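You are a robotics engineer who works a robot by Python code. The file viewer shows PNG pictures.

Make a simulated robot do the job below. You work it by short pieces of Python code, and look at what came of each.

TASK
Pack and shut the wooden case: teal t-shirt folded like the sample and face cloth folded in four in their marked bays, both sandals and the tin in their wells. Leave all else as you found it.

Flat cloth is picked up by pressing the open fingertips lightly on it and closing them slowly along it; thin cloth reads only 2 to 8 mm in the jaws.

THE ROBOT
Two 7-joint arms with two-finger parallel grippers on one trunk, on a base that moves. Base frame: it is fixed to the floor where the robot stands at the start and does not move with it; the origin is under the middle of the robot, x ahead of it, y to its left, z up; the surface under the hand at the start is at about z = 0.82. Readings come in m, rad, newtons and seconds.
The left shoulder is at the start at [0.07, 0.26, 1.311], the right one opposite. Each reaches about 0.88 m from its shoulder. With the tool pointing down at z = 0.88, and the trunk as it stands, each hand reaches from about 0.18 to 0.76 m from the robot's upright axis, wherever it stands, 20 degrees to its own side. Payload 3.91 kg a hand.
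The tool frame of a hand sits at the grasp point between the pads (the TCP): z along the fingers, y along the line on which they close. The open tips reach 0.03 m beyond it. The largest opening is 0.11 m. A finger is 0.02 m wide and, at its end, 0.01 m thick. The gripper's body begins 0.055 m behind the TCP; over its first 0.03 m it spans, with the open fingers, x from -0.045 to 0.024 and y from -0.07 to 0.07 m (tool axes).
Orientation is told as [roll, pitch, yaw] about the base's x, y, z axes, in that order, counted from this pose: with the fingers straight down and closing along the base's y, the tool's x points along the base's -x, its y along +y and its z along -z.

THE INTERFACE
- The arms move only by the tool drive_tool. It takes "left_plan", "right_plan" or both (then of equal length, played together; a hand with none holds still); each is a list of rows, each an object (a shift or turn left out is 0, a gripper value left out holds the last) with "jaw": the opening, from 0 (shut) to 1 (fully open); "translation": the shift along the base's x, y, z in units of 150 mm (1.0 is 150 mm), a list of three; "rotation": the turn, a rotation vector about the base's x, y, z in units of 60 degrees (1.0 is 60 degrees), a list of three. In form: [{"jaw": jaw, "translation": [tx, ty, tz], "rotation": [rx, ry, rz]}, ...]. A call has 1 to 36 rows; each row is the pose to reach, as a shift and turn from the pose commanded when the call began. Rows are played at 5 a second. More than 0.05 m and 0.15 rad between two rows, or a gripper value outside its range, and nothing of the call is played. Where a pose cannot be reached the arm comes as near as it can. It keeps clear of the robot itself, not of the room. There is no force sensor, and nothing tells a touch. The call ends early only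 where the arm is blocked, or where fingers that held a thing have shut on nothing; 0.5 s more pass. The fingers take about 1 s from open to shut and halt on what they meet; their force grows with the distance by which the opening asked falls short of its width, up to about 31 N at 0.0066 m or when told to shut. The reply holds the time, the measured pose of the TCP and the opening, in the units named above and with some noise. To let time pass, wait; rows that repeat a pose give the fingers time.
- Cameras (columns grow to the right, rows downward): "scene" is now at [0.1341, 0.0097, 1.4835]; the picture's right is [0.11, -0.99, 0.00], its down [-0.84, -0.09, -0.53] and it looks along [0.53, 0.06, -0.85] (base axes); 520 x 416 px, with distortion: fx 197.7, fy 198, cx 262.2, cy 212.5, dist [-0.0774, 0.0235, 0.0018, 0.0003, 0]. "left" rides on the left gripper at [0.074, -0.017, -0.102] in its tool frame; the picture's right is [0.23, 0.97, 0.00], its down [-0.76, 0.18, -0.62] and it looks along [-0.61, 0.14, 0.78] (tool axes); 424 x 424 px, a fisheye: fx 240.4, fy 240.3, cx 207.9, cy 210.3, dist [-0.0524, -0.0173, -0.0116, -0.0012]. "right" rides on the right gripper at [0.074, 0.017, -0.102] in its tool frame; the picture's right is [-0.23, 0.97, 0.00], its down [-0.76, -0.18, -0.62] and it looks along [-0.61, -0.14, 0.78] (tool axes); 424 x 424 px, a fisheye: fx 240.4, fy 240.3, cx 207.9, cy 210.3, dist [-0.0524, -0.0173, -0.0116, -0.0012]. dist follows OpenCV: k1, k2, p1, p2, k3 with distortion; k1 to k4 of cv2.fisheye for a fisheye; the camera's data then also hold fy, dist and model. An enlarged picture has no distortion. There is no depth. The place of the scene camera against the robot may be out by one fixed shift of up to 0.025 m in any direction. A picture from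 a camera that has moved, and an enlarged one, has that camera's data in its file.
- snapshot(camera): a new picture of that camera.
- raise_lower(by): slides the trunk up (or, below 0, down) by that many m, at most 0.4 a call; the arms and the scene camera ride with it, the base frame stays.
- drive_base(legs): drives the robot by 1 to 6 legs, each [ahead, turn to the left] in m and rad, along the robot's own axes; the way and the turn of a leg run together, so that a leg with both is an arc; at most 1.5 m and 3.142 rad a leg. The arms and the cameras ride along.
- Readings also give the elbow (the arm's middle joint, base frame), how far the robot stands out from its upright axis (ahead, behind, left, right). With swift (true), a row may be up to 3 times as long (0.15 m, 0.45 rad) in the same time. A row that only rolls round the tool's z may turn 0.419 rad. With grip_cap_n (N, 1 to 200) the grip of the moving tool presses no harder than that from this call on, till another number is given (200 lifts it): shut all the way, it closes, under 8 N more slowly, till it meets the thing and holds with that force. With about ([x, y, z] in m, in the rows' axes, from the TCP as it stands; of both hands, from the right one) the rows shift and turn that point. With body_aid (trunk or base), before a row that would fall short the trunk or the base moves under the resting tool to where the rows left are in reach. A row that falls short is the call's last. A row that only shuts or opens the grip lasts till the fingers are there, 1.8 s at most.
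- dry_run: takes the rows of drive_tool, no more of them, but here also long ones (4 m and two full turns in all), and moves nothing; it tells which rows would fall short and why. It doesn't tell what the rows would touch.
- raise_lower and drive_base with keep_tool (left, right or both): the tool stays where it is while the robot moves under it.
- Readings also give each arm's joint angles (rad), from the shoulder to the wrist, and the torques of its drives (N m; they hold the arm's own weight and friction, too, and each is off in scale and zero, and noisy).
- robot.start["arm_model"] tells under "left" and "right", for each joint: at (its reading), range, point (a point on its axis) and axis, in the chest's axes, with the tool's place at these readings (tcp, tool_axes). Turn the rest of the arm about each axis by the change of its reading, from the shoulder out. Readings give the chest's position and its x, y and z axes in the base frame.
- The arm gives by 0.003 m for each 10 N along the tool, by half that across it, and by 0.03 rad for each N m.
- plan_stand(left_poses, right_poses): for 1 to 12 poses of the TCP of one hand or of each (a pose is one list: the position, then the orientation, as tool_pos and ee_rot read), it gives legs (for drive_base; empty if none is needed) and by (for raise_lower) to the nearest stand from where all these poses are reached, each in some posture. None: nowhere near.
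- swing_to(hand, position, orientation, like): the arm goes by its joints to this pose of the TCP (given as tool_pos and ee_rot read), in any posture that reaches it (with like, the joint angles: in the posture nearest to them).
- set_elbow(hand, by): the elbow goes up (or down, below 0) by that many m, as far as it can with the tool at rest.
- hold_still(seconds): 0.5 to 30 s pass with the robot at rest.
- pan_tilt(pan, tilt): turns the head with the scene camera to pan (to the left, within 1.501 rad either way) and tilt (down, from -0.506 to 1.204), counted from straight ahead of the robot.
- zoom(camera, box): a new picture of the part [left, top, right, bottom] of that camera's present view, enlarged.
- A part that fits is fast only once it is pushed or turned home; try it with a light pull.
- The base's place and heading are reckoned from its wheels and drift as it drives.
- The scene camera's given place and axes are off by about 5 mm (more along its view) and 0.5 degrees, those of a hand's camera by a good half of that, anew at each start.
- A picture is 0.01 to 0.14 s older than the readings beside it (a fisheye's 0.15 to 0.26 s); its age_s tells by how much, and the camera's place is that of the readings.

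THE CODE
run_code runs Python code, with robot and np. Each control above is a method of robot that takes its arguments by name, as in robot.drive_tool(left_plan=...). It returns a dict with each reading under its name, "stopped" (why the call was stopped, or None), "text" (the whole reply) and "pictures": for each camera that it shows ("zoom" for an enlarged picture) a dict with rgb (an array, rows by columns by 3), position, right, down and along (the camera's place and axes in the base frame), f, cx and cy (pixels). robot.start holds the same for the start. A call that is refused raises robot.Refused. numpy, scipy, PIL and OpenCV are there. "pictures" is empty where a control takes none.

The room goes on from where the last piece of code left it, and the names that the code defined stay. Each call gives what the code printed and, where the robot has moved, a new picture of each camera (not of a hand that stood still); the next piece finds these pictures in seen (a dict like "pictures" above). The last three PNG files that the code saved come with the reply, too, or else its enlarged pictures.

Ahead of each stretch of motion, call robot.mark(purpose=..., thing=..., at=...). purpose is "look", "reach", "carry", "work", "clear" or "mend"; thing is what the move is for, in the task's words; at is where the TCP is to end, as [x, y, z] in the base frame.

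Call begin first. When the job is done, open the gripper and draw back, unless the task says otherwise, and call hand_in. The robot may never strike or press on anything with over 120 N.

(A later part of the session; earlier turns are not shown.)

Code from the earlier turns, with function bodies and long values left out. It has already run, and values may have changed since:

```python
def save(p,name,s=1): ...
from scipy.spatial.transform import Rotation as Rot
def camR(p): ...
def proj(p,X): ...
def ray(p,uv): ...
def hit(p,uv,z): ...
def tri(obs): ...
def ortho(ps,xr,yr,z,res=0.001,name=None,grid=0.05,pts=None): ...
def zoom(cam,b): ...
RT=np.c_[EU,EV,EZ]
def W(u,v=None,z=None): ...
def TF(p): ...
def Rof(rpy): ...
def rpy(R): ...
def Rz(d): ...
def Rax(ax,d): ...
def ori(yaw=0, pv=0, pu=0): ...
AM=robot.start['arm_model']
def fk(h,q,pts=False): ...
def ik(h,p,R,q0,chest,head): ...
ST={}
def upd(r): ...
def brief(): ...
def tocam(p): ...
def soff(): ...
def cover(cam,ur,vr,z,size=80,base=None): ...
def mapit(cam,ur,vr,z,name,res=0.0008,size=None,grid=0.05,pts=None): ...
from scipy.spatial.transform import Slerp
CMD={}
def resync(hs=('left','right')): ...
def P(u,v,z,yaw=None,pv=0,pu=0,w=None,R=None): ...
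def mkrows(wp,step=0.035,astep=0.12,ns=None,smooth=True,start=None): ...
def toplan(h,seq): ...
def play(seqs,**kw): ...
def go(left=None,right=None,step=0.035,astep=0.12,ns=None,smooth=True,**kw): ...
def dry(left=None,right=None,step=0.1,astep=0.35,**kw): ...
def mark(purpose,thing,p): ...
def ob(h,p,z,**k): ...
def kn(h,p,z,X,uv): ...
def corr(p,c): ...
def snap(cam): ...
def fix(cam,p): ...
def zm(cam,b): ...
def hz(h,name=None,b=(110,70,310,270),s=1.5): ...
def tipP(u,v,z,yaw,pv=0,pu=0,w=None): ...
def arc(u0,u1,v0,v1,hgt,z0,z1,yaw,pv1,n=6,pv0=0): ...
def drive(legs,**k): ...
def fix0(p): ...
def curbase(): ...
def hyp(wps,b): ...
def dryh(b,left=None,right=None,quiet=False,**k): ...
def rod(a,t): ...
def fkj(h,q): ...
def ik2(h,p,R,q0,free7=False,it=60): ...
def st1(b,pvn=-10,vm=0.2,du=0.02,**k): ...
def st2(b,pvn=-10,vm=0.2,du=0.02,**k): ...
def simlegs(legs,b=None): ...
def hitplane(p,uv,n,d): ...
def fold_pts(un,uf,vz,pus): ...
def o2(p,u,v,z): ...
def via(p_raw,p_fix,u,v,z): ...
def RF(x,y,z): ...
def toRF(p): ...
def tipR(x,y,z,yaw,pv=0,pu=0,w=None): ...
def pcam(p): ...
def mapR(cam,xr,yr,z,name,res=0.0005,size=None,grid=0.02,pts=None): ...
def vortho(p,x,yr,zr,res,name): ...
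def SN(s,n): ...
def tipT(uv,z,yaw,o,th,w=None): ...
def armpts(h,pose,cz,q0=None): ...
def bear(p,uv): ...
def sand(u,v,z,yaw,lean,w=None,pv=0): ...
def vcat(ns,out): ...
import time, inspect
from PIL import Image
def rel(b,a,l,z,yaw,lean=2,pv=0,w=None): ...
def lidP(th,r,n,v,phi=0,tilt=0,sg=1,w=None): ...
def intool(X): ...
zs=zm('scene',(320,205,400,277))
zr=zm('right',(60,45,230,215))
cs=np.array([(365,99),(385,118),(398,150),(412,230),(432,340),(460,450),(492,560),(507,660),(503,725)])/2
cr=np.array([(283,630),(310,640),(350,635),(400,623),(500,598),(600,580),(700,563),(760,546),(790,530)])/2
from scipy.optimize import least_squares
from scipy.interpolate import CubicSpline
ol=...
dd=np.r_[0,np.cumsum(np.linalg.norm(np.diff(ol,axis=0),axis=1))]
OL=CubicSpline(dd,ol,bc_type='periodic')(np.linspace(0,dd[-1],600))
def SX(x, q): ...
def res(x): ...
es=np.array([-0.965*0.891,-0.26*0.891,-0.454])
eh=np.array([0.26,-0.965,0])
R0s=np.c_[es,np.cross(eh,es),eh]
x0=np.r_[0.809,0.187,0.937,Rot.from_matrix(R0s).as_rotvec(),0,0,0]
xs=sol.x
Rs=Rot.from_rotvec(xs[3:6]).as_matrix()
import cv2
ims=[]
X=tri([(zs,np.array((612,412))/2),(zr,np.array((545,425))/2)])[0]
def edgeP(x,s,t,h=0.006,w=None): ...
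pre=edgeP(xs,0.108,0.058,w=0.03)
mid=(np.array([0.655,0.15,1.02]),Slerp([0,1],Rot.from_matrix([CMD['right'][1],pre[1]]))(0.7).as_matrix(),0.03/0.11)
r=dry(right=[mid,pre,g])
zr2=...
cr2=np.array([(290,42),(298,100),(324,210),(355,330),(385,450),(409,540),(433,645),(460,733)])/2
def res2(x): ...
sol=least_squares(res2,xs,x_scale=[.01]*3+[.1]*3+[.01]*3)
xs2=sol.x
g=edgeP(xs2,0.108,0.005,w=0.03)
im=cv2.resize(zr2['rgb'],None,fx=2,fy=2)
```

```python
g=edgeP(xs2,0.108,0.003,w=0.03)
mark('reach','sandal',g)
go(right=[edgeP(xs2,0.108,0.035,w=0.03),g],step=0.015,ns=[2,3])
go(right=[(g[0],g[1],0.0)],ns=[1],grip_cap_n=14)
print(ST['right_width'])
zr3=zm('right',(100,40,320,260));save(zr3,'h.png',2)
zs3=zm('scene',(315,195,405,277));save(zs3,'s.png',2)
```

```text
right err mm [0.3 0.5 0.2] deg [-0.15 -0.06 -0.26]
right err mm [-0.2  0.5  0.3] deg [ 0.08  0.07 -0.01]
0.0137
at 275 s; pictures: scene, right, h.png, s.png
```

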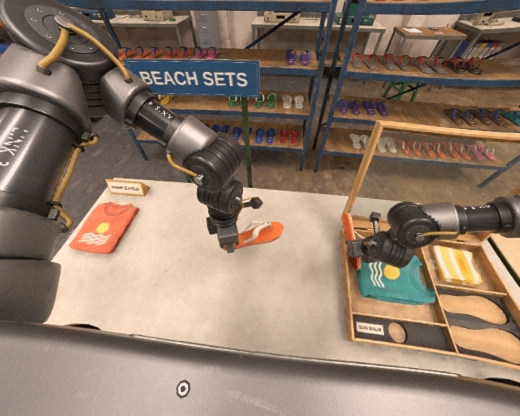

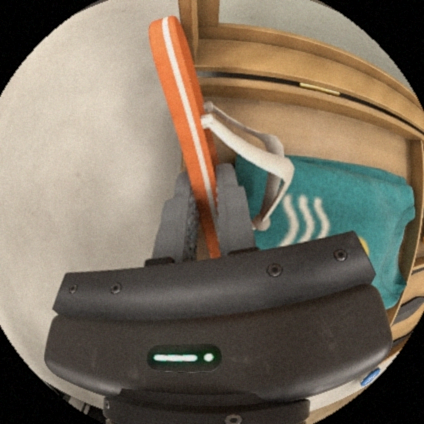

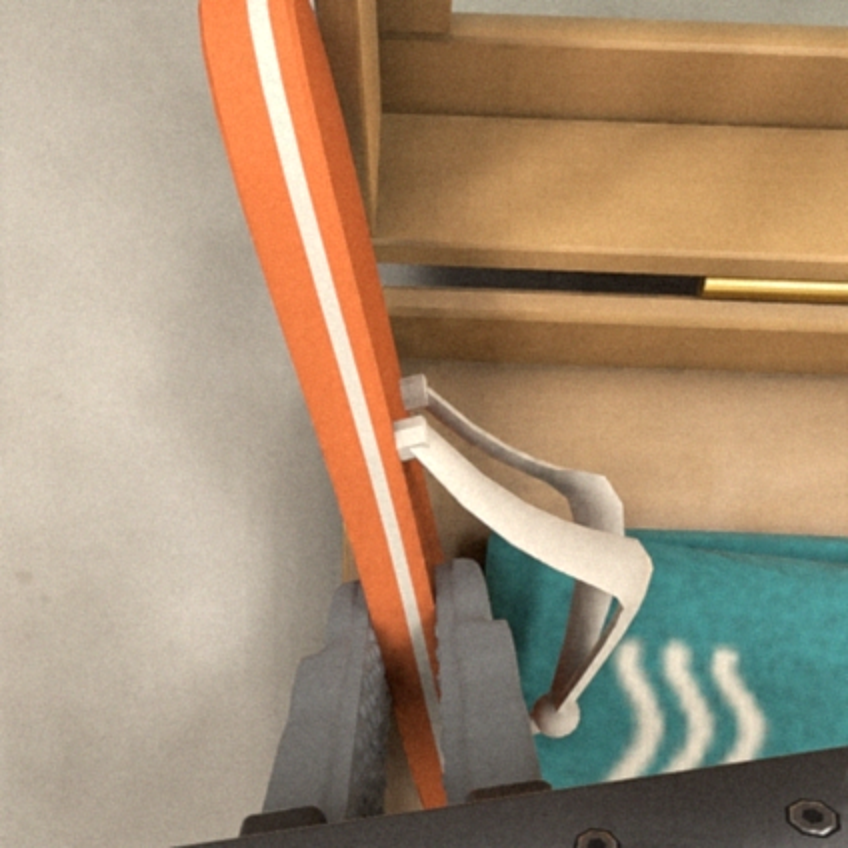

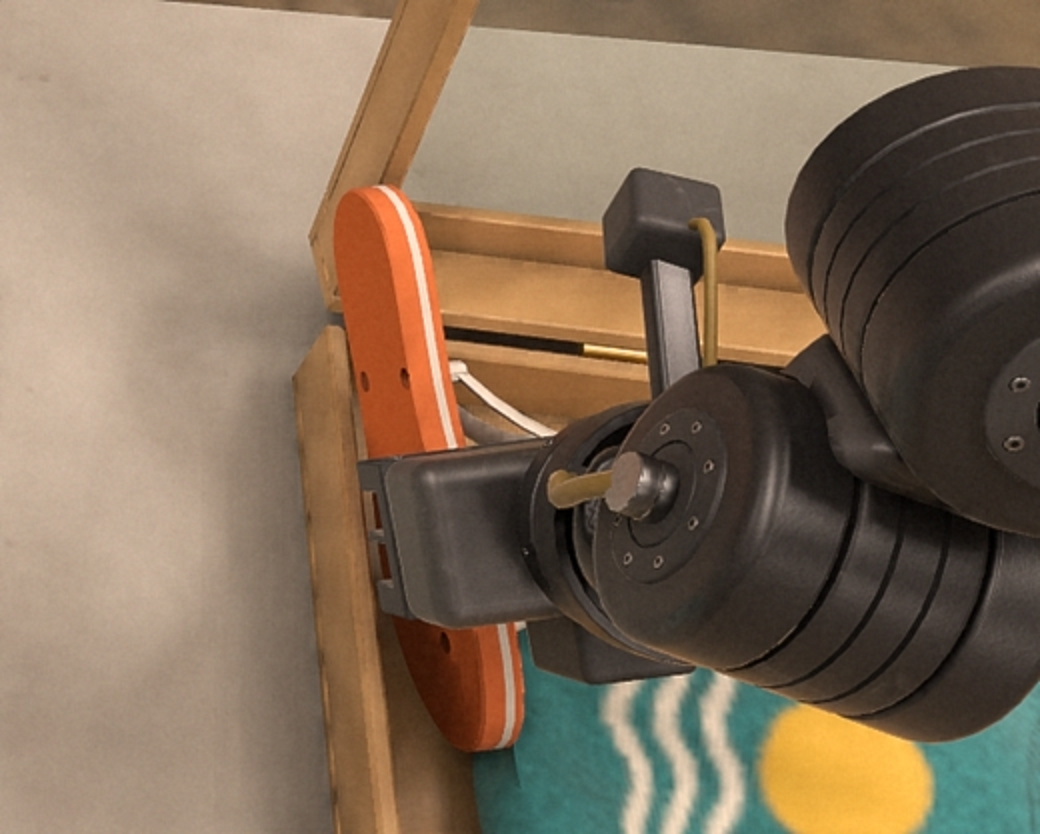

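```python
def wellX(u_heel,v_heel,ang,rho,dz=0,du=0,zf=0.826):
    # sandal pose in a well, rolled by rho about its outer (little-toe) edge
    a=np.radians(ang);es=np.array([-np.sin(a),-np.cos(a),0]);eh=np.array([0,0,1.]);el=np.cross(eh,es)
    R=np.c_[es,el,eh];o=np.array([u_heel,v_heel,zf]);piv=o+0.036*el
    Q=Rot.from_rotvec(-es*np.radians(rho)).as_matrix()
    return np.r_[piv+Q@(o-piv)+np.array([du,0,dz]),Rot.from_matrix(Q@R).as_rotvec()]
xw=wellX(0.574,-0.136,1,39);print(SX(xw,[[0.135,-0.036,0],[0.148,0.036,0],[0.108,0.003,-0.01]]))
fin=edgeP(xw,0.108,0.003);print(fin[0],np.degrees(rpy(RT.T@fin[1])))
hov=edgeP(wellX(0.574,-0.136,1,52,dz=0.075,du=-0.02),0.108,0.003)
p0,R0g=CMD['right']
up=(p0+np.array([-0.022,-0.003,0.055]),R0g,None)
mid=(np.array([0.61,-0.04,0.985]),Slerp([0,1],Rot.from_matrix([R0g,hov[1]]))(0.55).as_matrix(),None)
r=dry(right=[up,mid,hov,fin]);print(r['text'][:300])
if 'every row' in r['text']:
    mark('carry','sandal',fin)
    go(right=[up,mid,hov],step=0.025,astep=0.1,ns=[4,0,0])
    brief()
    pr=snap('right');save(pr,'h.png',2)
    save(zm('scene',(400,230,520,380)),'s.png',2)
```

```text
[[ 0.6076 -0.2716  0.826 ]
 [ 0.5515 -0.2836  0.8713]
 [ 0.5715 -0.244   0.8428]]
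[ 0.5583 -0.2437  0.8741] [ 51.   0. -91.]
8 rows: right hand would fall short: row 8 (row 8: joint 1, 7 at its end (1 is at the shoulder); short by 0.023 m and 0.07 rad; another posture of the arm reaches the last pose; with body_aid the robot looks for a place from which the rows are in reach)
right hand would fall short: row 8 (row 8: joint 1, 7 at its end (1 is at the shoulder); short by 0.023 m and 0.07 rad; another posture of the arm reaches the last pose; with body_aid the robot looks for a place from which the rows are in reach)
at 275 s; pictures: scene
```

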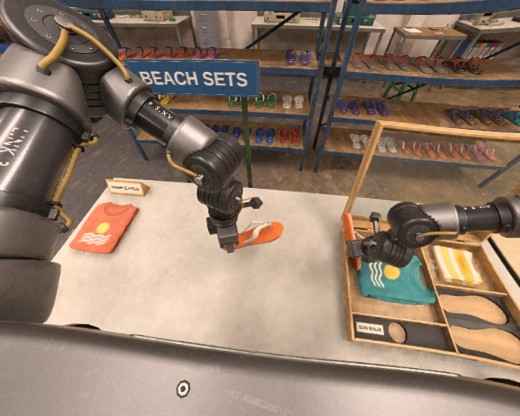

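```python
def tests(b,rho=39):
    fin=edgeP(wellX(0.574,-0.136,1,rho),0.108,0.003);hov=edgeP(wellX(0.574,-0.136,1,55,dz=0.075,du=-0.02),0.108,0.003)
    out=(fin[0]+np.array([-0.06,0,0.02]),fin[1],None)
    # the first waypoint is at the present stand
    w=[up,(np.array([0.63,0.14,1.02]),ori(-130),None)]+hyp([hov,fin,out,sand(0.40,-0.19,0.93,-180,0),sand(0.347,-0.186,0.825,-180,0),sand(0.4,-0.1,0.92,-180,0),sand(0.466,0.02,0.835,-180,0)],b)
    Lp=[(CMD['left'][0],CMD['left'][1],None)]*2+hyp([rel(b,0.38,0.3,0.98,-250)]*7,b)
    s=mkrows({'left':Lp,'right':w},0.09,0.35,None,False)
    r=robot.dry_run(**{h+'_plan':toplan(h,q) for h,q in s.items()});print(b,len(s['right']),r['text'].split('\n')[0][:260])
for b in [(0.144,0.05,-20),(0.12,0.0,-12),(0.10,0.05,-20),(0.14,0.10,-27),(0.10,-0.06,0)]: tests(b)
```

```text
(0.144, 0.05, -20) 21 right hand would fall short: row 10, 11, 12, 13, 14, 15, 16, 17, 18, 19, 20, 21 (row 10: joint 3, 7 at its end (1 is at the shoulder); short by 0.065 m and 0.0 rad; the last pose is in reach with the trunk moved by -0.4 m; with body_aid the robot looks for a p
(0.12, 0.0, -12) 21 right hand would fall short: row 10, 11, 13, 14, 15, 16, 17, 18, 19, 20, 21 (row 10: joint 3, 7 at its end (1 is at the shoulder); short by 0.065 m and 0.017 rad; the last pose is in reach with the trunk moved by -0.45 m; with body_aid the robot looks for a pl
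(0.1, 0.05, -20) 21 right hand would fall short: row 10, 12, 13, 14, 15, 16, 17, 18, 19, 20, 21 (row 10: joint 3, 7 at its end (1 is at the shoulder); short by 0.017 m and 0.0 rad; the last pose is in reach with the trunk moved by -0.5 m; with body_aid the robot looks for a place
(0.14, 0.1, -27) 21 right hand would fall short: row 10 (row 10: joint 3, 7 at its end (1 is at the shoulder); short by 0.033 m and 0.017 rad; the last pose is in reach with the trunk moved by -0.4 m; with body_aid the robot looks for a place from which the rows are in reach)
(0.1, -0.06, 0) 20 right hand would fall short: row 8, 9, 10, 11, 12 (row 8: joint 3, 5 at its end (1 is at the shoulder); short by 0.034 m and 0.122 rad; the last pose is in reach with the trunk moved by 0.1 m; with body_aid the robot looks for a place from which the rows are i
at 275 s; pictures: scene
```

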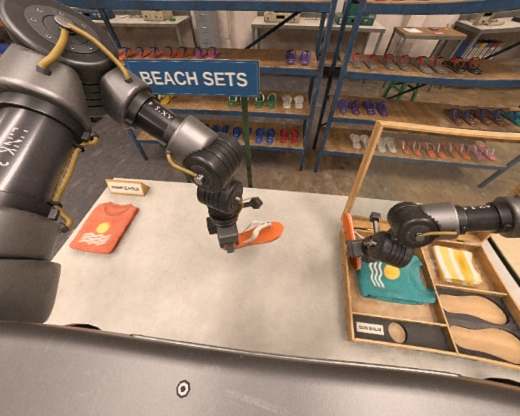

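```python
rng=np.random.default_rng(0)
def sols(h,pose,b,cz=1.31,n=14):
    ch=np.array([b[0],b[1],cz]);Rc=RT@Rz(b[2]);rg=np.array(AM[h]['range']);o=[]
    for k in range(n):
        q0=np.array(ST[h+'_joint angles'])+(rng.normal(size=7)*0.6 if k else 0)
        q,e,Ps=ik2(h,Rz(b[2]).T@(pose[0]-ch),Rc.T@pose[1],q0,it=80)
        if e<1e-3: o.append((np.minimum(q-rg[:,0],rg[:,1]-q).min(),q,(Ps@Rz(b[2]).T+ch)[3]))
    return sorted(o,key=lambda x:-x[0])
fin=edgeP(wellX(0.574,-0.136,1,40),0.108,0.003);out=(fin[0]+np.array([-0.05,0,0.02]),fin[1],None)
for b,cz in [(curbase(),1.31),(curbase(),1.2),(curbase(),1.41),((0.144,0.05,-20),1.31),((0.10,0.05,-20),1.31),((0.12,0.12,-27),1.31),((0.10,0.2,-35),1.31),((0.05,0.0,-10),1.31)]:
    print(np.round(b,3),cz)
    for p in (fin,out):
        s=sols('right',p,b,cz)
        for m,q,e in s[:1]+s[-1:]: print('   ',len(s),round(m,2),np.round(q,2),np.round(e,2))
```

```text
[0.237 0.404 2.214] 1.31
code28:24: RuntimeWarning: divide by zero encountered in scalar divide
  dq*=min(1,0.3/np.abs(dq).max());q=np.clip(q+dq,lo,hi)
[0.237 0.404 2.214] 1.2
    9 0.02 [-0.9   1.97 -1.03  1.85  1.25 -0.21 -2.98] [ 0.44 -0.21  1.26]
    9 0.02 [-0.9   1.97 -1.03  1.85  1.25 -0.21 -2.98] [ 0.44 -0.21  1.26]
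[0.237 0.404 2.214] 1.41
    8 0.4 [-0.29  0.43  1.03  1.22 -1.07 -0.23  1.72] [ 0.24 -0.04  1.09]
    8 0.02 [ 0.38  1.27 -2.05  1.25  0.94 -0.12 -2.98] [ 0.37 -0.21  1.28]
    7 0.04 [ 0.52  1.28 -2.45  1.31  1.19 -0.22 -2.96] [ 0.37 -0.21  1.29]
    7 0.02 [ 0.45  1.3  -2.34  1.32  1.15 -0.19 -2.98] [ 0.36 -0.21  1.29]
[  0.144   0.05  -20.   ] 1.31
    14 0.52 [ 0.32  0.58 -1.06  1.99  0.2  -1.02  2.29] [ 0.17 -0.43  1.  ]
    14 0.02 [ 1.35  0.41 -2.55  1.99  0.51 -1.13 -2.98] [ 0.39 -0.46  1.21]
[  0.1    0.05 -20.  ] 1.31
    14 0.64 [ 0.18  0.33 -0.66  1.88 -0.03 -1.    2.07] [ 0.12 -0.35  0.96]
    14 0.02 [ 1.44  0.31 -2.55  1.87  0.19 -1.06 -2.61] [ 0.38 -0.43  1.24]
    10 0.02 [ 1.39  0.42 -2.55  2.06  0.49 -1.17 -2.98] [ 0.35 -0.47  1.22]
    10 0.02 [ 1.39  0.42 -2.55  2.06  0.49 -1.17 -2.98] [ 0.35 -0.47  1.22]
[  0.12   0.12 -27.  ] 1.31
    14 0.3 [ 0.64  0.61 -1.25  1.8  -0.15 -0.83  2.71] [ 0.16 -0.41  1.05]
    14 0.02 [ 1.29  0.51 -2.25  1.8   0.16 -0.83 -2.98] [ 0.28 -0.44  1.2 ]
    7 0.23 [ 0.72  0.74 -1.43  1.99 -0.04 -0.9   2.77] [ 0.14 -0.44  1.09]
    7 0.02 [ 1.44  0.48 -2.55  1.98  0.4  -0.94 -2.98] [ 0.29 -0.44  1.24]
[  0.1   0.2 -35. ] 1.31
    14 0.38 [ 0.71  0.47 -1.08  1.5  -0.39 -0.59  2.62] [ 0.12 -0.31  1.05]
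    14 0.02 [ 1.48  0.27 -2.55  1.51  0.2  -0.52 -2.7 ] [ 0.26 -0.33  1.25]
    11 0.63 [ 0.3   0.23 -0.27  1.68 -0.77 -0.84  2.18] [ 0.08 -0.2   0.97]
    11 0.02 [ 1.39  0.52 -2.28  1.72  0.11 -0.6  -2.98] [ 0.18 -0.38  1.23]
[  0.05   0.   -10.  ] 1.31
    13 0.52 [ 0.5   0.56 -1.19  1.86  0.24 -1.09  2.49] [ 0.21 -0.47  1.02]
    13 0.02 [ 1.48  0.28 -2.55  1.87 -0.09 -1.13 -2.22] [ 0.42 -0.42  1.25]
    14 0.47 [ 0.65  0.66 -1.57  2.04  0.6  -1.2   2.44] [ 0.23 -0.51  1.06]
    14 0.02 [ 1.46  0.37 -2.55  2.05  0.1  -1.29 -2.45] [ 0.4  -0.45  1.24]
at 275 s; pictures: none, as the robot has not moved
```

```python
def laypath(rho):
    fin=edgeP(wellX(0.574,-0.136,1,rho),0.108,0.003);hov=edgeP(wellX(0.574,-0.136,1,65,dz=0.07,du=-0.01),0.108,0.003)
    o1=(fin[0]+np.array([-0.04,0,-0.008]),fin[1],None);o2_=(fin[0]+np.array([-0.075,0,0.012]),Slerp([0,1],Rot.from_matrix([fin[1],ori(-91)]))(0.3).as_matrix(),None)
    return hov,fin,o1,o2_
for rho in (45,50,55,60):
    hov,fin,o1,o2_=laypath(rho)
    mid=(np.array([0.61,-0.04,0.985]),Slerp([0,1],Rot.from_matrix([R0g,hov[1]]))(0.55).as_matrix(),None)
    for b in (None,(0.144,0.05,-20),(0.11,0.03,-15)):
        w=[up,mid,hov,fin,o1,o2_] if b is None else [up,(np.array([0.63,0.14,1.02]),ori(-130),None)]+hyp([hov,fin,o1,o2_],b)
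        s=mkrows({'right':w},0.09,0.35,None,False)
        r=robot.dry_run(right_plan=toplan('right',s['right']));print(rho,b,len(s['right']),r['text'].split('\n')[0][:170])
```

```text
45 None 10 right hand would fall short: row 9 (row 9: joint 1, 7 at its end (1 is at the shoulder); short by 0.042 m and 0.0 rad; another posture of the arm reaches the last pose; w
45 (0.144, 0.05, -20) 11 every row is in reach
45 (0.11, 0.03, -15) 11 every row is in reach
50 None 10 every row is in reach
50 (0.144, 0.05, -20) 11 every row is in reach
50 (0.11, 0.03, -15) 11 every row is in reach
55 None 10 every row is in reach
55 (0.144, 0.05, -20) 11 every row is in reach
55 (0.11, 0.03, -15) 11 every row is in reach
60 None 10 every row is in reach
60 (0.144, 0.05, -20) 11 every row is in reach
60 (0.11, 0.03, -15) 11 every row is in reach
at 275 s; pictures: scene
```

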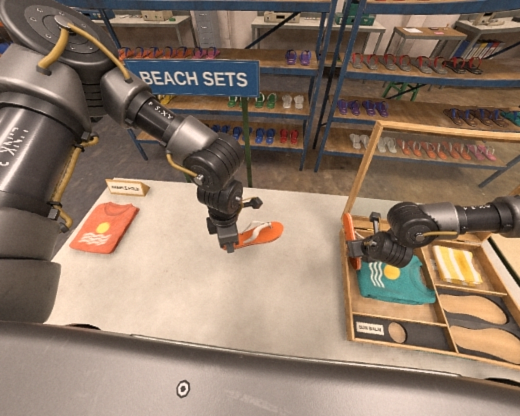

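```python
hov,fin,o1,o2_=laypath(51)
mid=(np.array([0.61,-0.04,0.985]),Slerp([0,1],Rot.from_matrix([R0g,hov[1]]))(0.55).as_matrix(),None)
mark('carry','sandal',fin)
go(right=[up,mid,hov],step=0.025,astep=0.1,ns=[4,0,0])
brief()
pr=snap('right');save(pr,'h.png',2)
save(zm('scene',(400,230,520,380)),'s.png',2)
```

```text
right err mm [ 1.  -0.1  0.6] deg [0.17 0.02 0.09]
left uvz [0.6222 0.5573 1.0097] rpy [  0.1  -3.1 112.2] w 0.0429 q [1.892, 0.211, -2.168, 2.21, -1.009, -0.003, -0.901] tq [20.0, 1.54, 5.48, 0.56, 0.0, 0.12, 0.08]
right uvz [ 0.5754 -0.2443  0.9617] rpy [ 25.    0.2 -90.9] w 0.0137 q [0.396, 1.85, -1.26, 1.864, -0.26, -0.023, -3.002] tq [6.14, 29.78, 7.27, -1.11, 1.31, -0.04, 0.01]
base uv [0.2359 0.4036] head 2.14 chest z 1.3081 t 280.6 stopped None
at 281 s; pictures: scene, right, h.png, s.png
```

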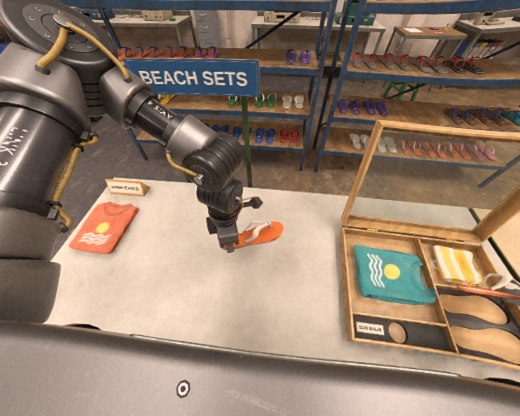

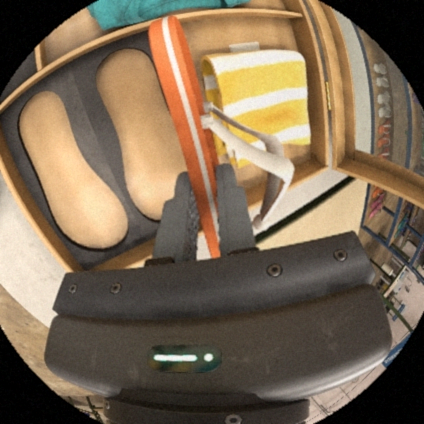

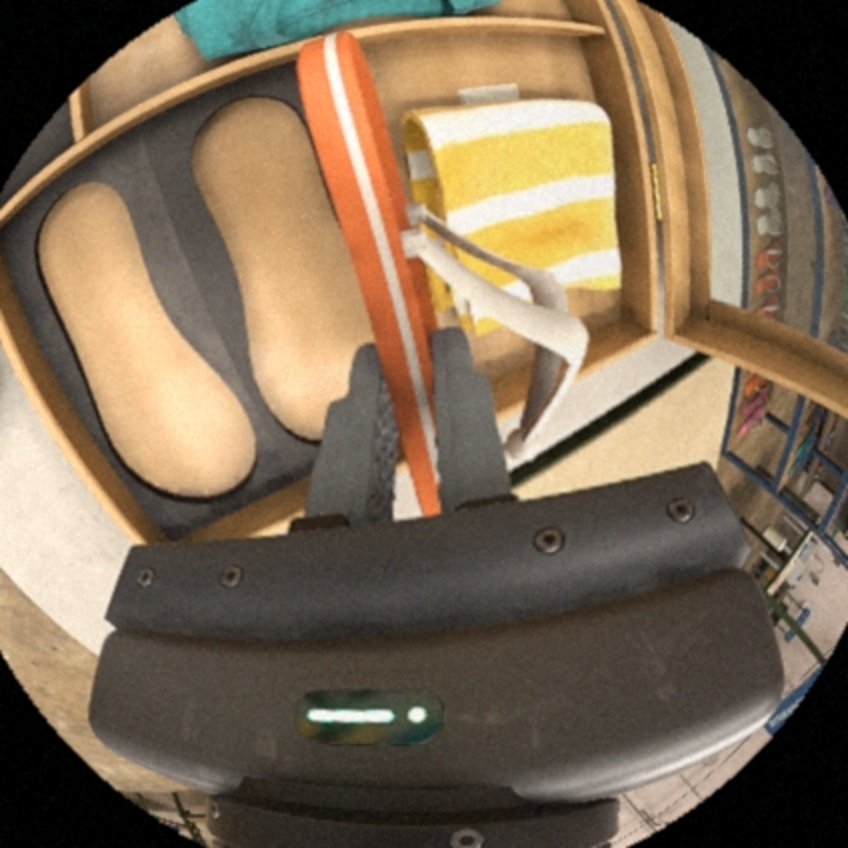

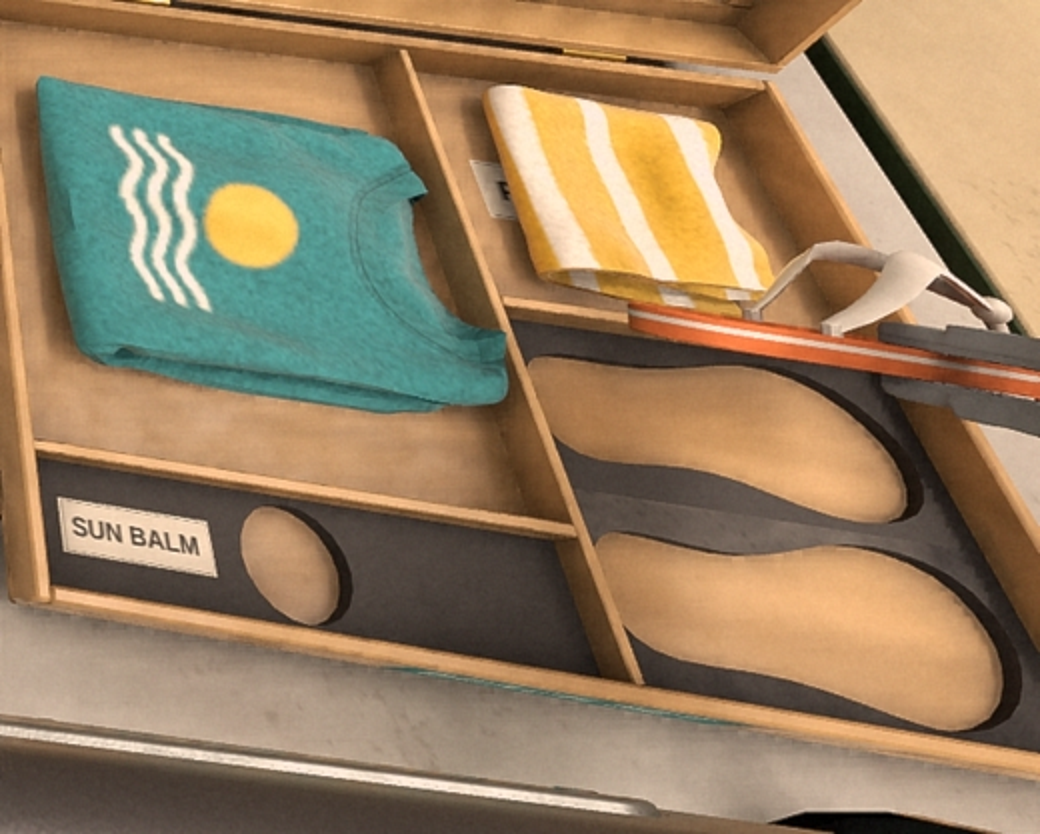

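```python
tl=mapit('right',(0.42,0.65),(-0.37,-0.10),0.837,'o1.png',0.0003,size=130,grid=0.02)
pr=snap('right')
im=cv2.resize(pr['rgb'],None,fx=2,fy=2)
xh=wellX(0.574,-0.136,1,65,dz=0.07,du=-0.01)
for h,c in ((0,(0,255,0)),(0.013,(0,0,255))):
    cv2.polylines(im,[np.int32(proj(pr,SX(xh,np.c_[OL,np.full(600,h)]))*2)],True,c,1)
cv2.polylines(im,[np.int32(proj(pr,SX(wellX(0.574,-0.136,1,0),np.c_[OL,np.full(600,0.011)]))*2)],True,(255,0,255),1)
Image.fromarray(im).save('h.png')
```

```text
at 281 s; pictures: o1.png, h.png
```

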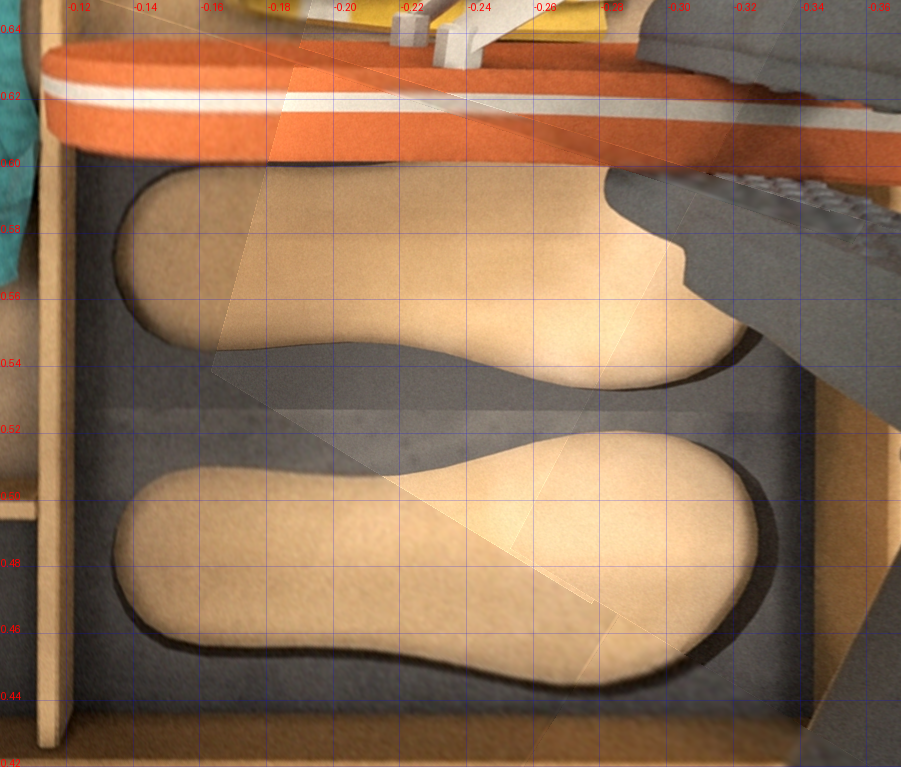

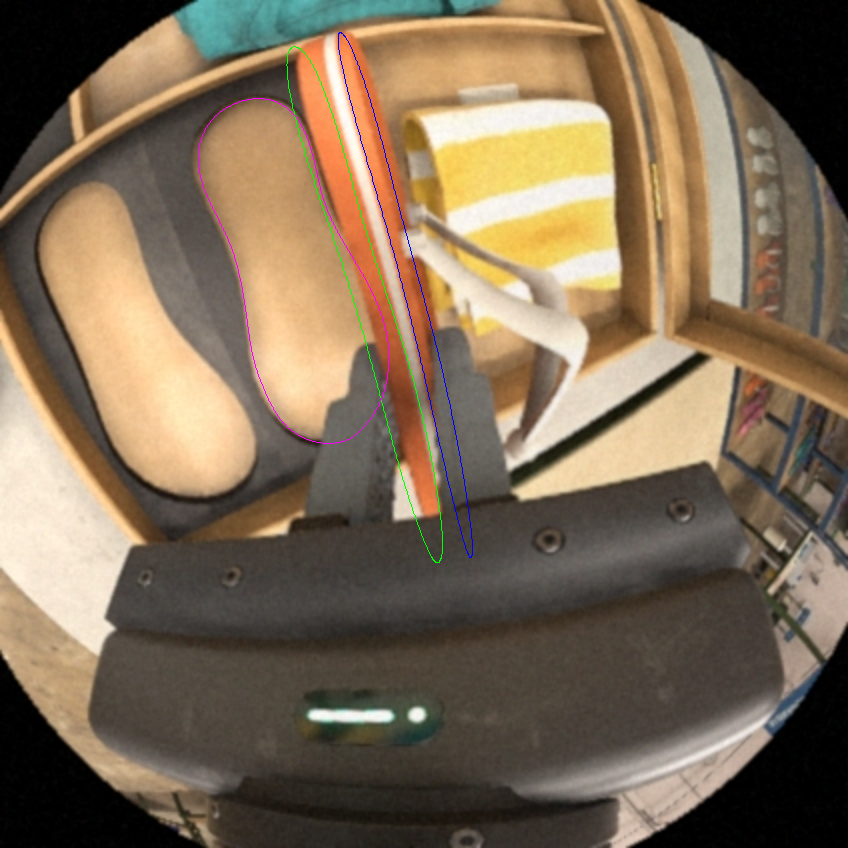

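```python
zr4=zm('right',(90,5,340,265));save(zr4,'h.png',2)
zs4=zm('scene',(450,262,520,318));save(zs4,'s.png',2)
```

```text
at 281 s; pictures: h.png, s.png
```

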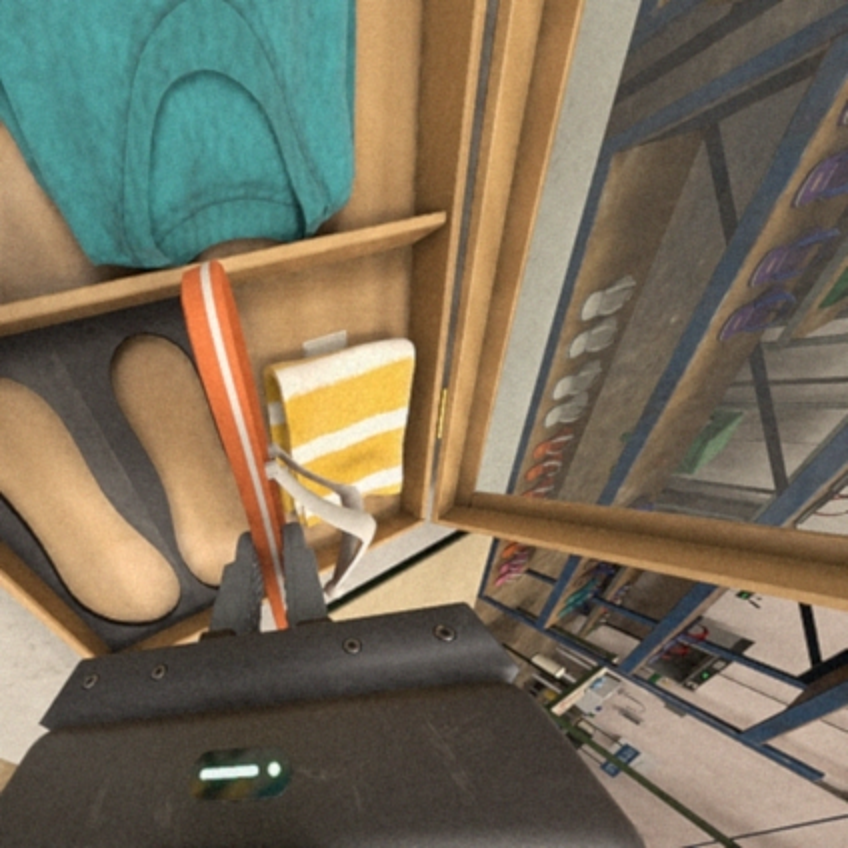

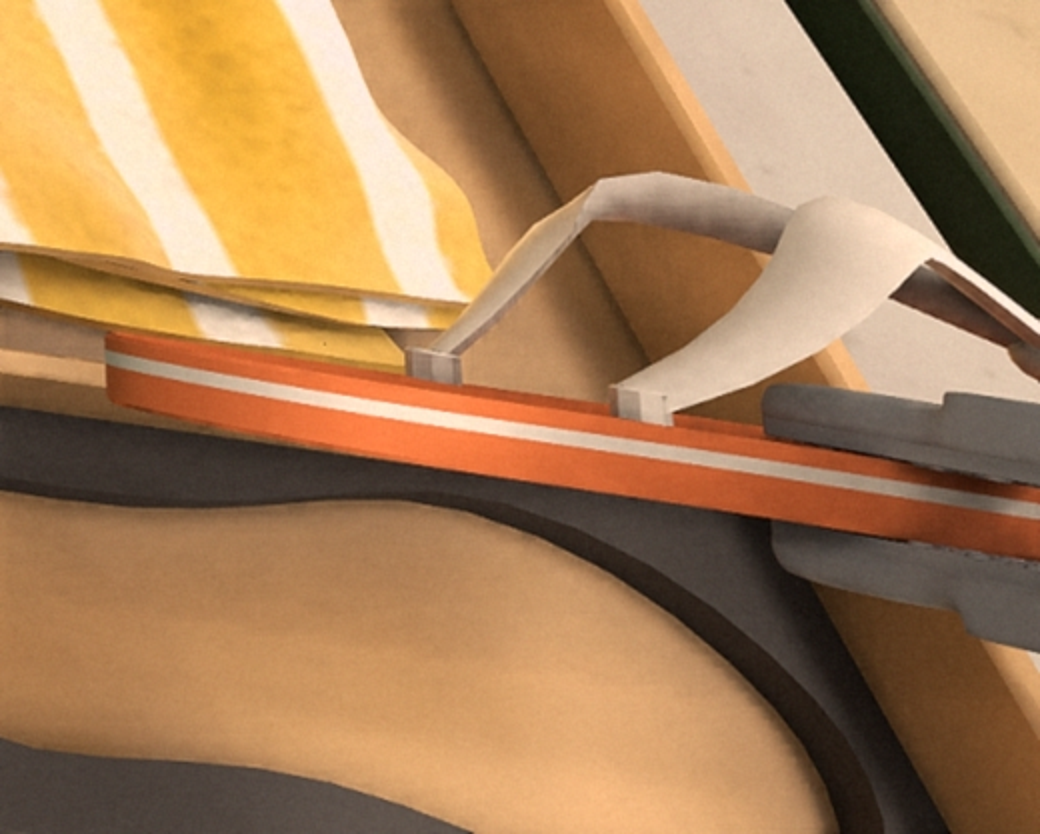

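```python
pt=TF(ST['right_tool_pos']);Rt=RT.T@Rof(ST['right_ee_rot'])
off=np.array([767,477])/2-proj(zs4,pt+Rt@np.array([0.008,0,0.03]))[0];print('scene px offset',off)
c4=np.array([(205,266),(208,300),(222,360),(240,425),(258,490),(272,550),(281,600)])/2
c5=np.array([(108,358),(250,386),(400,412),(600,441),(800,472),(1030,510)])/2-off
def res3(x):
    kn=[0.148,0.0105,0.037];an=0.0175;r=[]
    for p,uv,q,w,o in ((zr4,(274,468),[0.063,0.0195,an],2,0),(zr4,(279,452),[0.063,-0.0195,an],2,0),(zr4,(328,593),kn,2,0),(zs4,(434,353),[0.063,-0.0195,an],.3,off),(zs4,(641,391),[0.063,0.0195,an],.3,off)):
        r+=list(w*(proj(p,SX(x,q))[0]+o-np.array(uv)/2))
    C=SX(x,np.c_[OL[:340],np.full(340,0.008)])
    for p,c,w in ((zr4,c4,2),(zs4,c5,.4)):
        Q=proj(p,C);r+=[w*np.linalg.norm(Q-a,axis=1).min() for a in c]
    return np.r_[r,(Rot.from_rotvec(x[3:6])*Rot.from_rotvec(xh[3:6]).inv()).as_rotvec()*20]
sol=least_squares(res3,xh,x_scale=[.01]*3+[.1]*3);x3=sol.x;print(np.round(sol.fun,1))
print('model',xh,'\nfit',x3,'rot diff (s,-t,h) deg',np.degrees((Rot.from_rotvec(xh[3:6]).inv()*Rot.from_rotvec(x3[3:6])).as_rotvec()))
R3s=Rot.from_rotvec(x3[3:6]).as_matrix();print('tip in sandal',(R3s.T@(pt+0.03*Rt[:,2]-x3[:3]))*[1,-1,1])
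def handfor(x,w=None):
    R=Rot.from_rotvec(x[3:6]).as_matrix();Q=R@R3s.T
    return (x[:3]+Q@(pt-x3[:3]),RT@Q@Rt,None if w is None else w/0.11)
im=cv2.resize(zr4['rgb'],None,fx=2,fy=2)
for h,c in ((0,(0,255,0)),(0.013,(0,0,255))):
    cv2.polylines(im,[np.int32(proj(zr4,SX(x3,np.c_[OL,np.full(600,h)]))*2)],True,c,1)
Image.fromarray(im[220:680,60:460]).resize((800,920)).save('h.png')
```

```text
scene px offset [-1.095  -7.6836]
[-0.8 -6.2 -4.4 -6.3  5.3  1.5 -2.   0.2 -2.5  0.5  5.1  2.   0.6  1.   2.   2.3  0.7 10.2  0.7  0.6  0.4  0.9  1.1 -1.  -0.1 -0.7]
model [ 0.5848 -0.1364  0.9286 -0.8762  0.8917 -1.3996] 
fit [ 0.5903 -0.1365  0.9233 -0.8965  0.8752 -1.4614] rot diff (s,-t,h) deg [ 0.4144  0.7206 -3.4911]
tip in sandal [0.1082 0.0037 0.0058]
at 281 s; pictures: h.png
```

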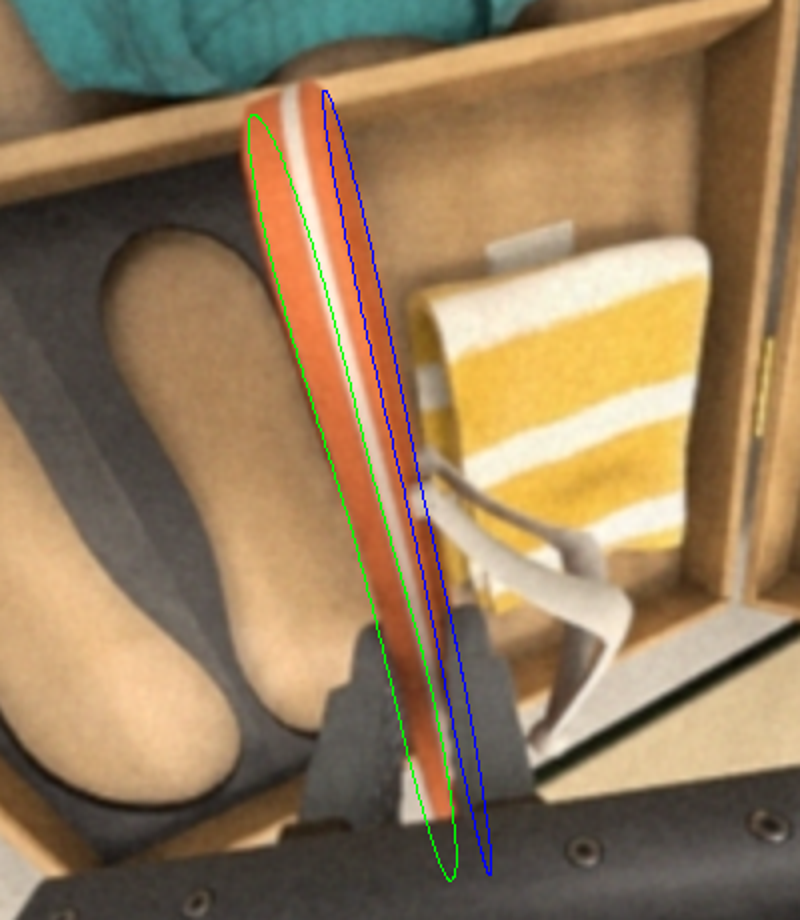

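```python
Rh=Rot.from_rotvec(xh[3:6]);Rc_=Rh*Rot.from_rotvec(np.radians([0,0.9,-1.0]))
gp=np.array([0.108,-0.003,0.006]);x3=np.r_[pt+0.03*Rt[:,2]-Rc_.apply(gp),Rc_.as_rotvec()];R3s=Rc_.as_matrix()
m1=handfor(wellX(0.573,-0.1365,0.7,54,dz=0.022,du=-0.0045));fin=handfor(wellX(0.573,-0.1365,0.7,50,dz=0.001,du=-0.0035))
r=dry(right=[m1,fin]);print(fin[0])
if 'every row' in r['text']:
    go(right=[m1,fin],step=0.015,astep=0.07,ns=[0,4])
    brief()
    pr=snap('right');save(pr,'h.png',2)
    save(zm('scene',(430,255,520,345)),'s.png',2)
```

```text
2 rows: every row is in reach
[ 0.5644 -0.2451  0.8837]
right err mm [-1.9  1.6  5.9] deg [-0.03 -1.44 -0.19]
left uvz [0.6204 0.5587 1.0096] rpy [  0.1  -3.  112.2] w 0.0429 q [1.88, 0.209, -2.173, 2.204, -1.007, -0.014, -0.906] tq [19.83, 0.56, 5.78, 0.13, 0.03, 0.03, 0.12]
right uvz [ 0.5625 -0.2434  0.8896] rpy [ 41.4   0.3 -89.4] w 0.0139 q [-0.916, 1.745, -0.649, 1.684, 0.717, -0.112, -3.016] tq [3.8, 16.21, 1.06, -1.46, -0.75, 0.06, 0.06]
base uv [0.2358 0.4036] head 2.14 chest z 1.3125 t 282.7 stopped None
at 283 s; pictures: scene, right, h.png, s.png
```

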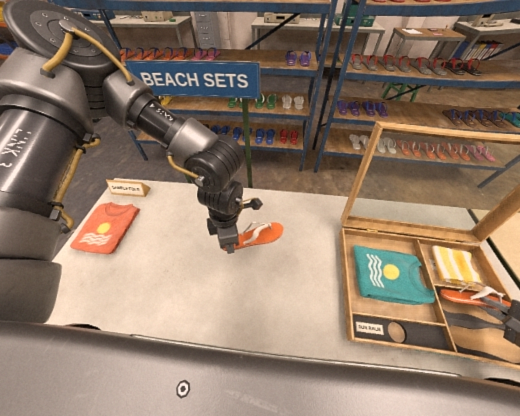

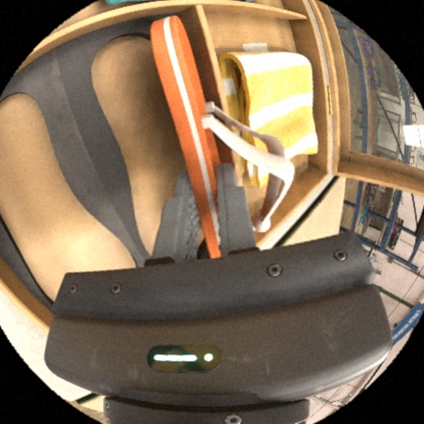

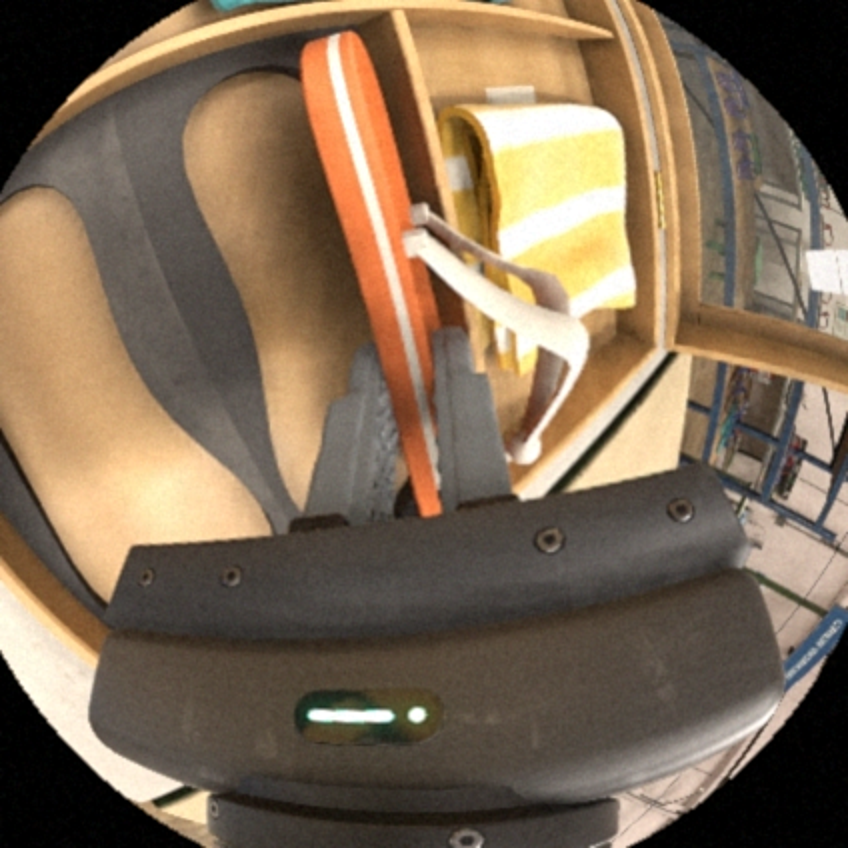

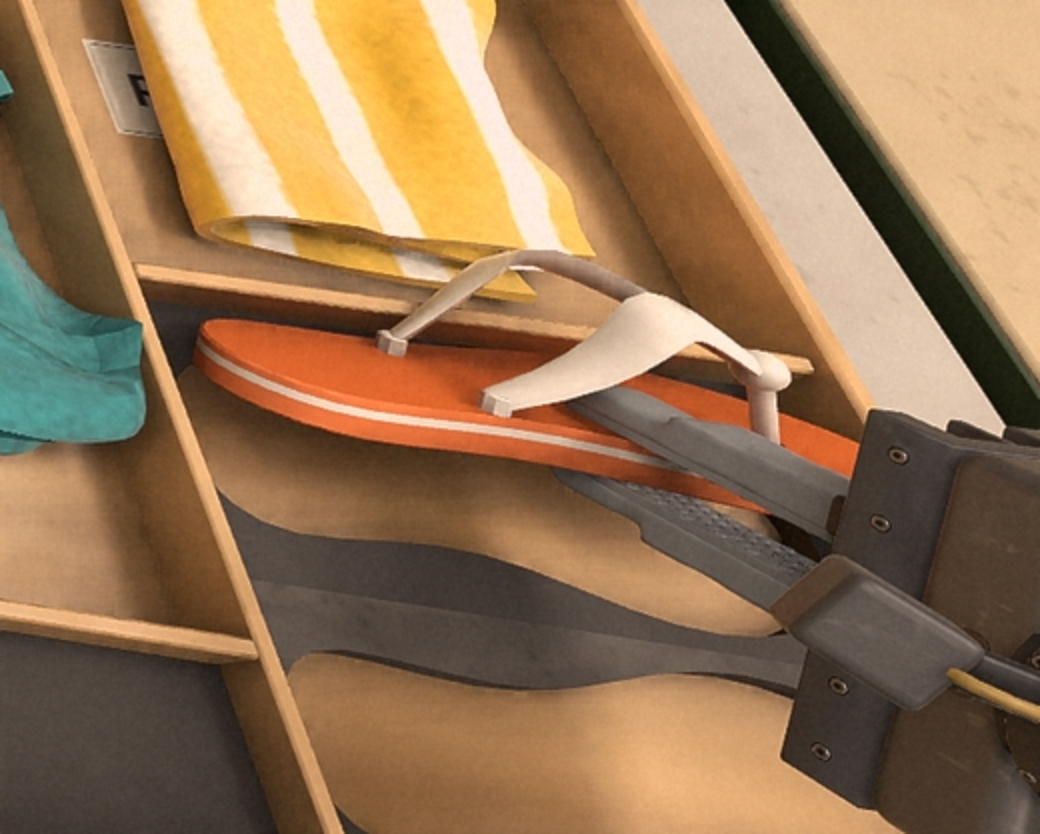

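```python
r=robot.snapshot(camera='right');print(r['text']);print(TF(ST['right_elbow']))
pt2=TF(ST['right_tool_pos']);Rt2=RT.T@Rof(ST['right_ee_rot'])
Q=Rt2@Rt.T;xc=np.r_[pt2+Q@(x3[:3]-pt),Rot.from_matrix(Q@R3s).as_rotvec()]
for h in (0,0.013):
    O=SX(xc,np.c_[OL,np.full(600,h)]);i=O[:,2].argmin();print(h,O[i],O[:,0].max(),O[:,1].min(),O[:,1].max())
zr5=zm('right',(170,190,250,270));save(zr5,'h.png',1.5)
tl=mapit('right',(0.50,0.65),(-0.30,-0.10),0.837,'o1.png',0.0003,size=130,grid=0.02)
```

```text
taken
[ 0.3838 -0.2272  1.322 ]
0 [ 0.6033 -0.271   0.8338] 0.6033617917135194 -0.33202231710392044 -0.13508985594227013
0.013 [ 0.6131 -0.2711  0.8424] 0.6131057830348196 -0.33217288027062647 -0.13524041910897616
at 283 s; pictures: h.png, o1.png
```

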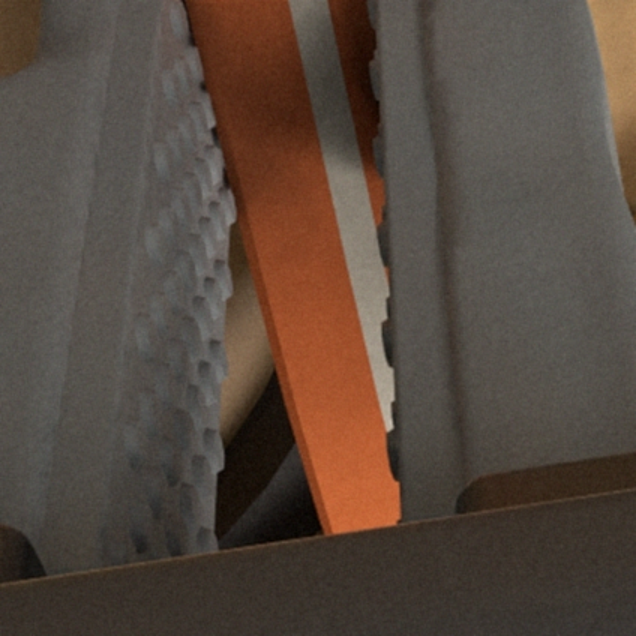

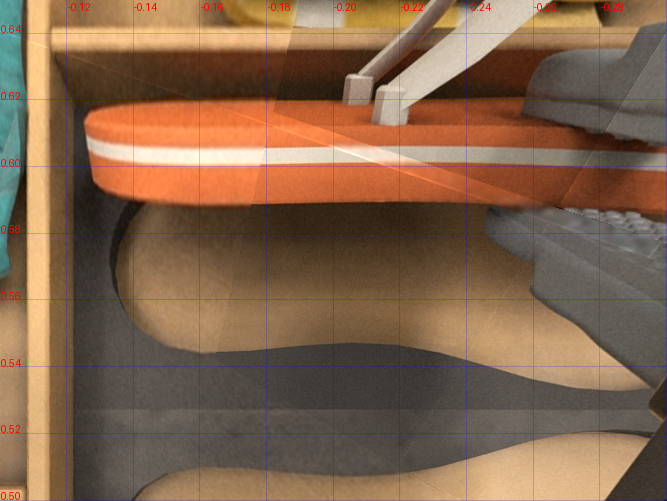

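```python
upd(robot.hold_still(seconds=0.5))
brief();print(np.round(1000*(TF(ST['right_tool_pos'])-CMD['right'][0]),1))
```

```text
left uvz [0.6205 0.5588 1.0098] rpy [  0.   -3.  112.2] w 0.0429 q [1.88, 0.209, -2.171, 2.204, -1.007, -0.014, -0.904] tq [19.83, 1.33, 5.16, 0.04, 0.02, 0.09, 0.12]
right uvz [ 0.5625 -0.2435  0.8896] rpy [ 41.3   0.3 -89.4] w 0.0139 q [-0.916, 1.747, -0.651, 1.684, 0.717, -0.11, -3.014] tq [4.34, 16.76, 1.4, -1.06, -0.62, 0.13, -0.02]
base uv [0.2358 0.4036] head 2.14 chest z 1.3123 t 283.2 stopped None
[-1.9  1.5  5.9]
at 283 s; pictures: scene
```

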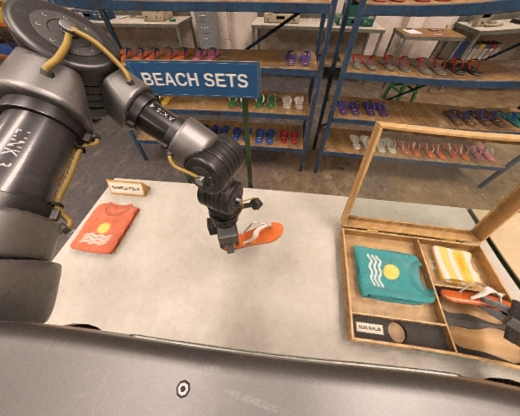

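```python
p=TF(ST['right_tool_pos']);Rf=CMD['right'][1]
Rv=Slerp([0,1],Rot.from_matrix([Rf,ori(-93)]))
w=[(p+np.array([0.001,-0.0015,-0.001]),Rf,0.024/0.11),(p+np.array([-0.036,-0.0015,-0.010]),Rv(0.06).as_matrix(),None),(p+np.array([-0.068,-0.0015,-0.002]),Rv(0.2).as_matrix(),None),(p+np.array([-0.085,0,0.05]),Rv(0.6).as_matrix(),None)]
r=dry(right=w,step=0.02)
if 'every row' in r['text']:
    mark('clear','sandal',w[-1])
    go(right=w,step=0.012,ns=[4,0,0,0])
    brief()
    pr=snap('right');save(pr,'h.png',2)
    save(zm('scene',(430,255,520,345)),'s.png',2)
```

```text
8 rows: every row is in reach
right err mm [-0.2  0.4  0.4] deg [ 0.07  0.17 -0.07]
left uvz [0.6221 0.5574 1.0096] rpy [  0.1  -3.1 112.2] w 0.0429 q [1.888, 0.211, -2.168, 2.21, -1.009, -0.007, -0.902] tq [19.19, 1.62, 5.4, 0.06, 0.08, 0.12, 0.13]
right uvz [ 0.4773 -0.2432  0.94  ] rpy [ 15.8   0.5 -91.6] w 0.0239 q [-0.833, 2.115, -1.038, 1.918, 0.614, -0.059, -2.78] tq [9.3, 19.63, -2.02, -1.63, 0.89, -0.02, -0.02]
base uv [0.2358 0.4036] head 2.14 chest z 1.3094 t 287.0 stopped None
at 287 s; pictures: scene, right, h.png, s.png
```

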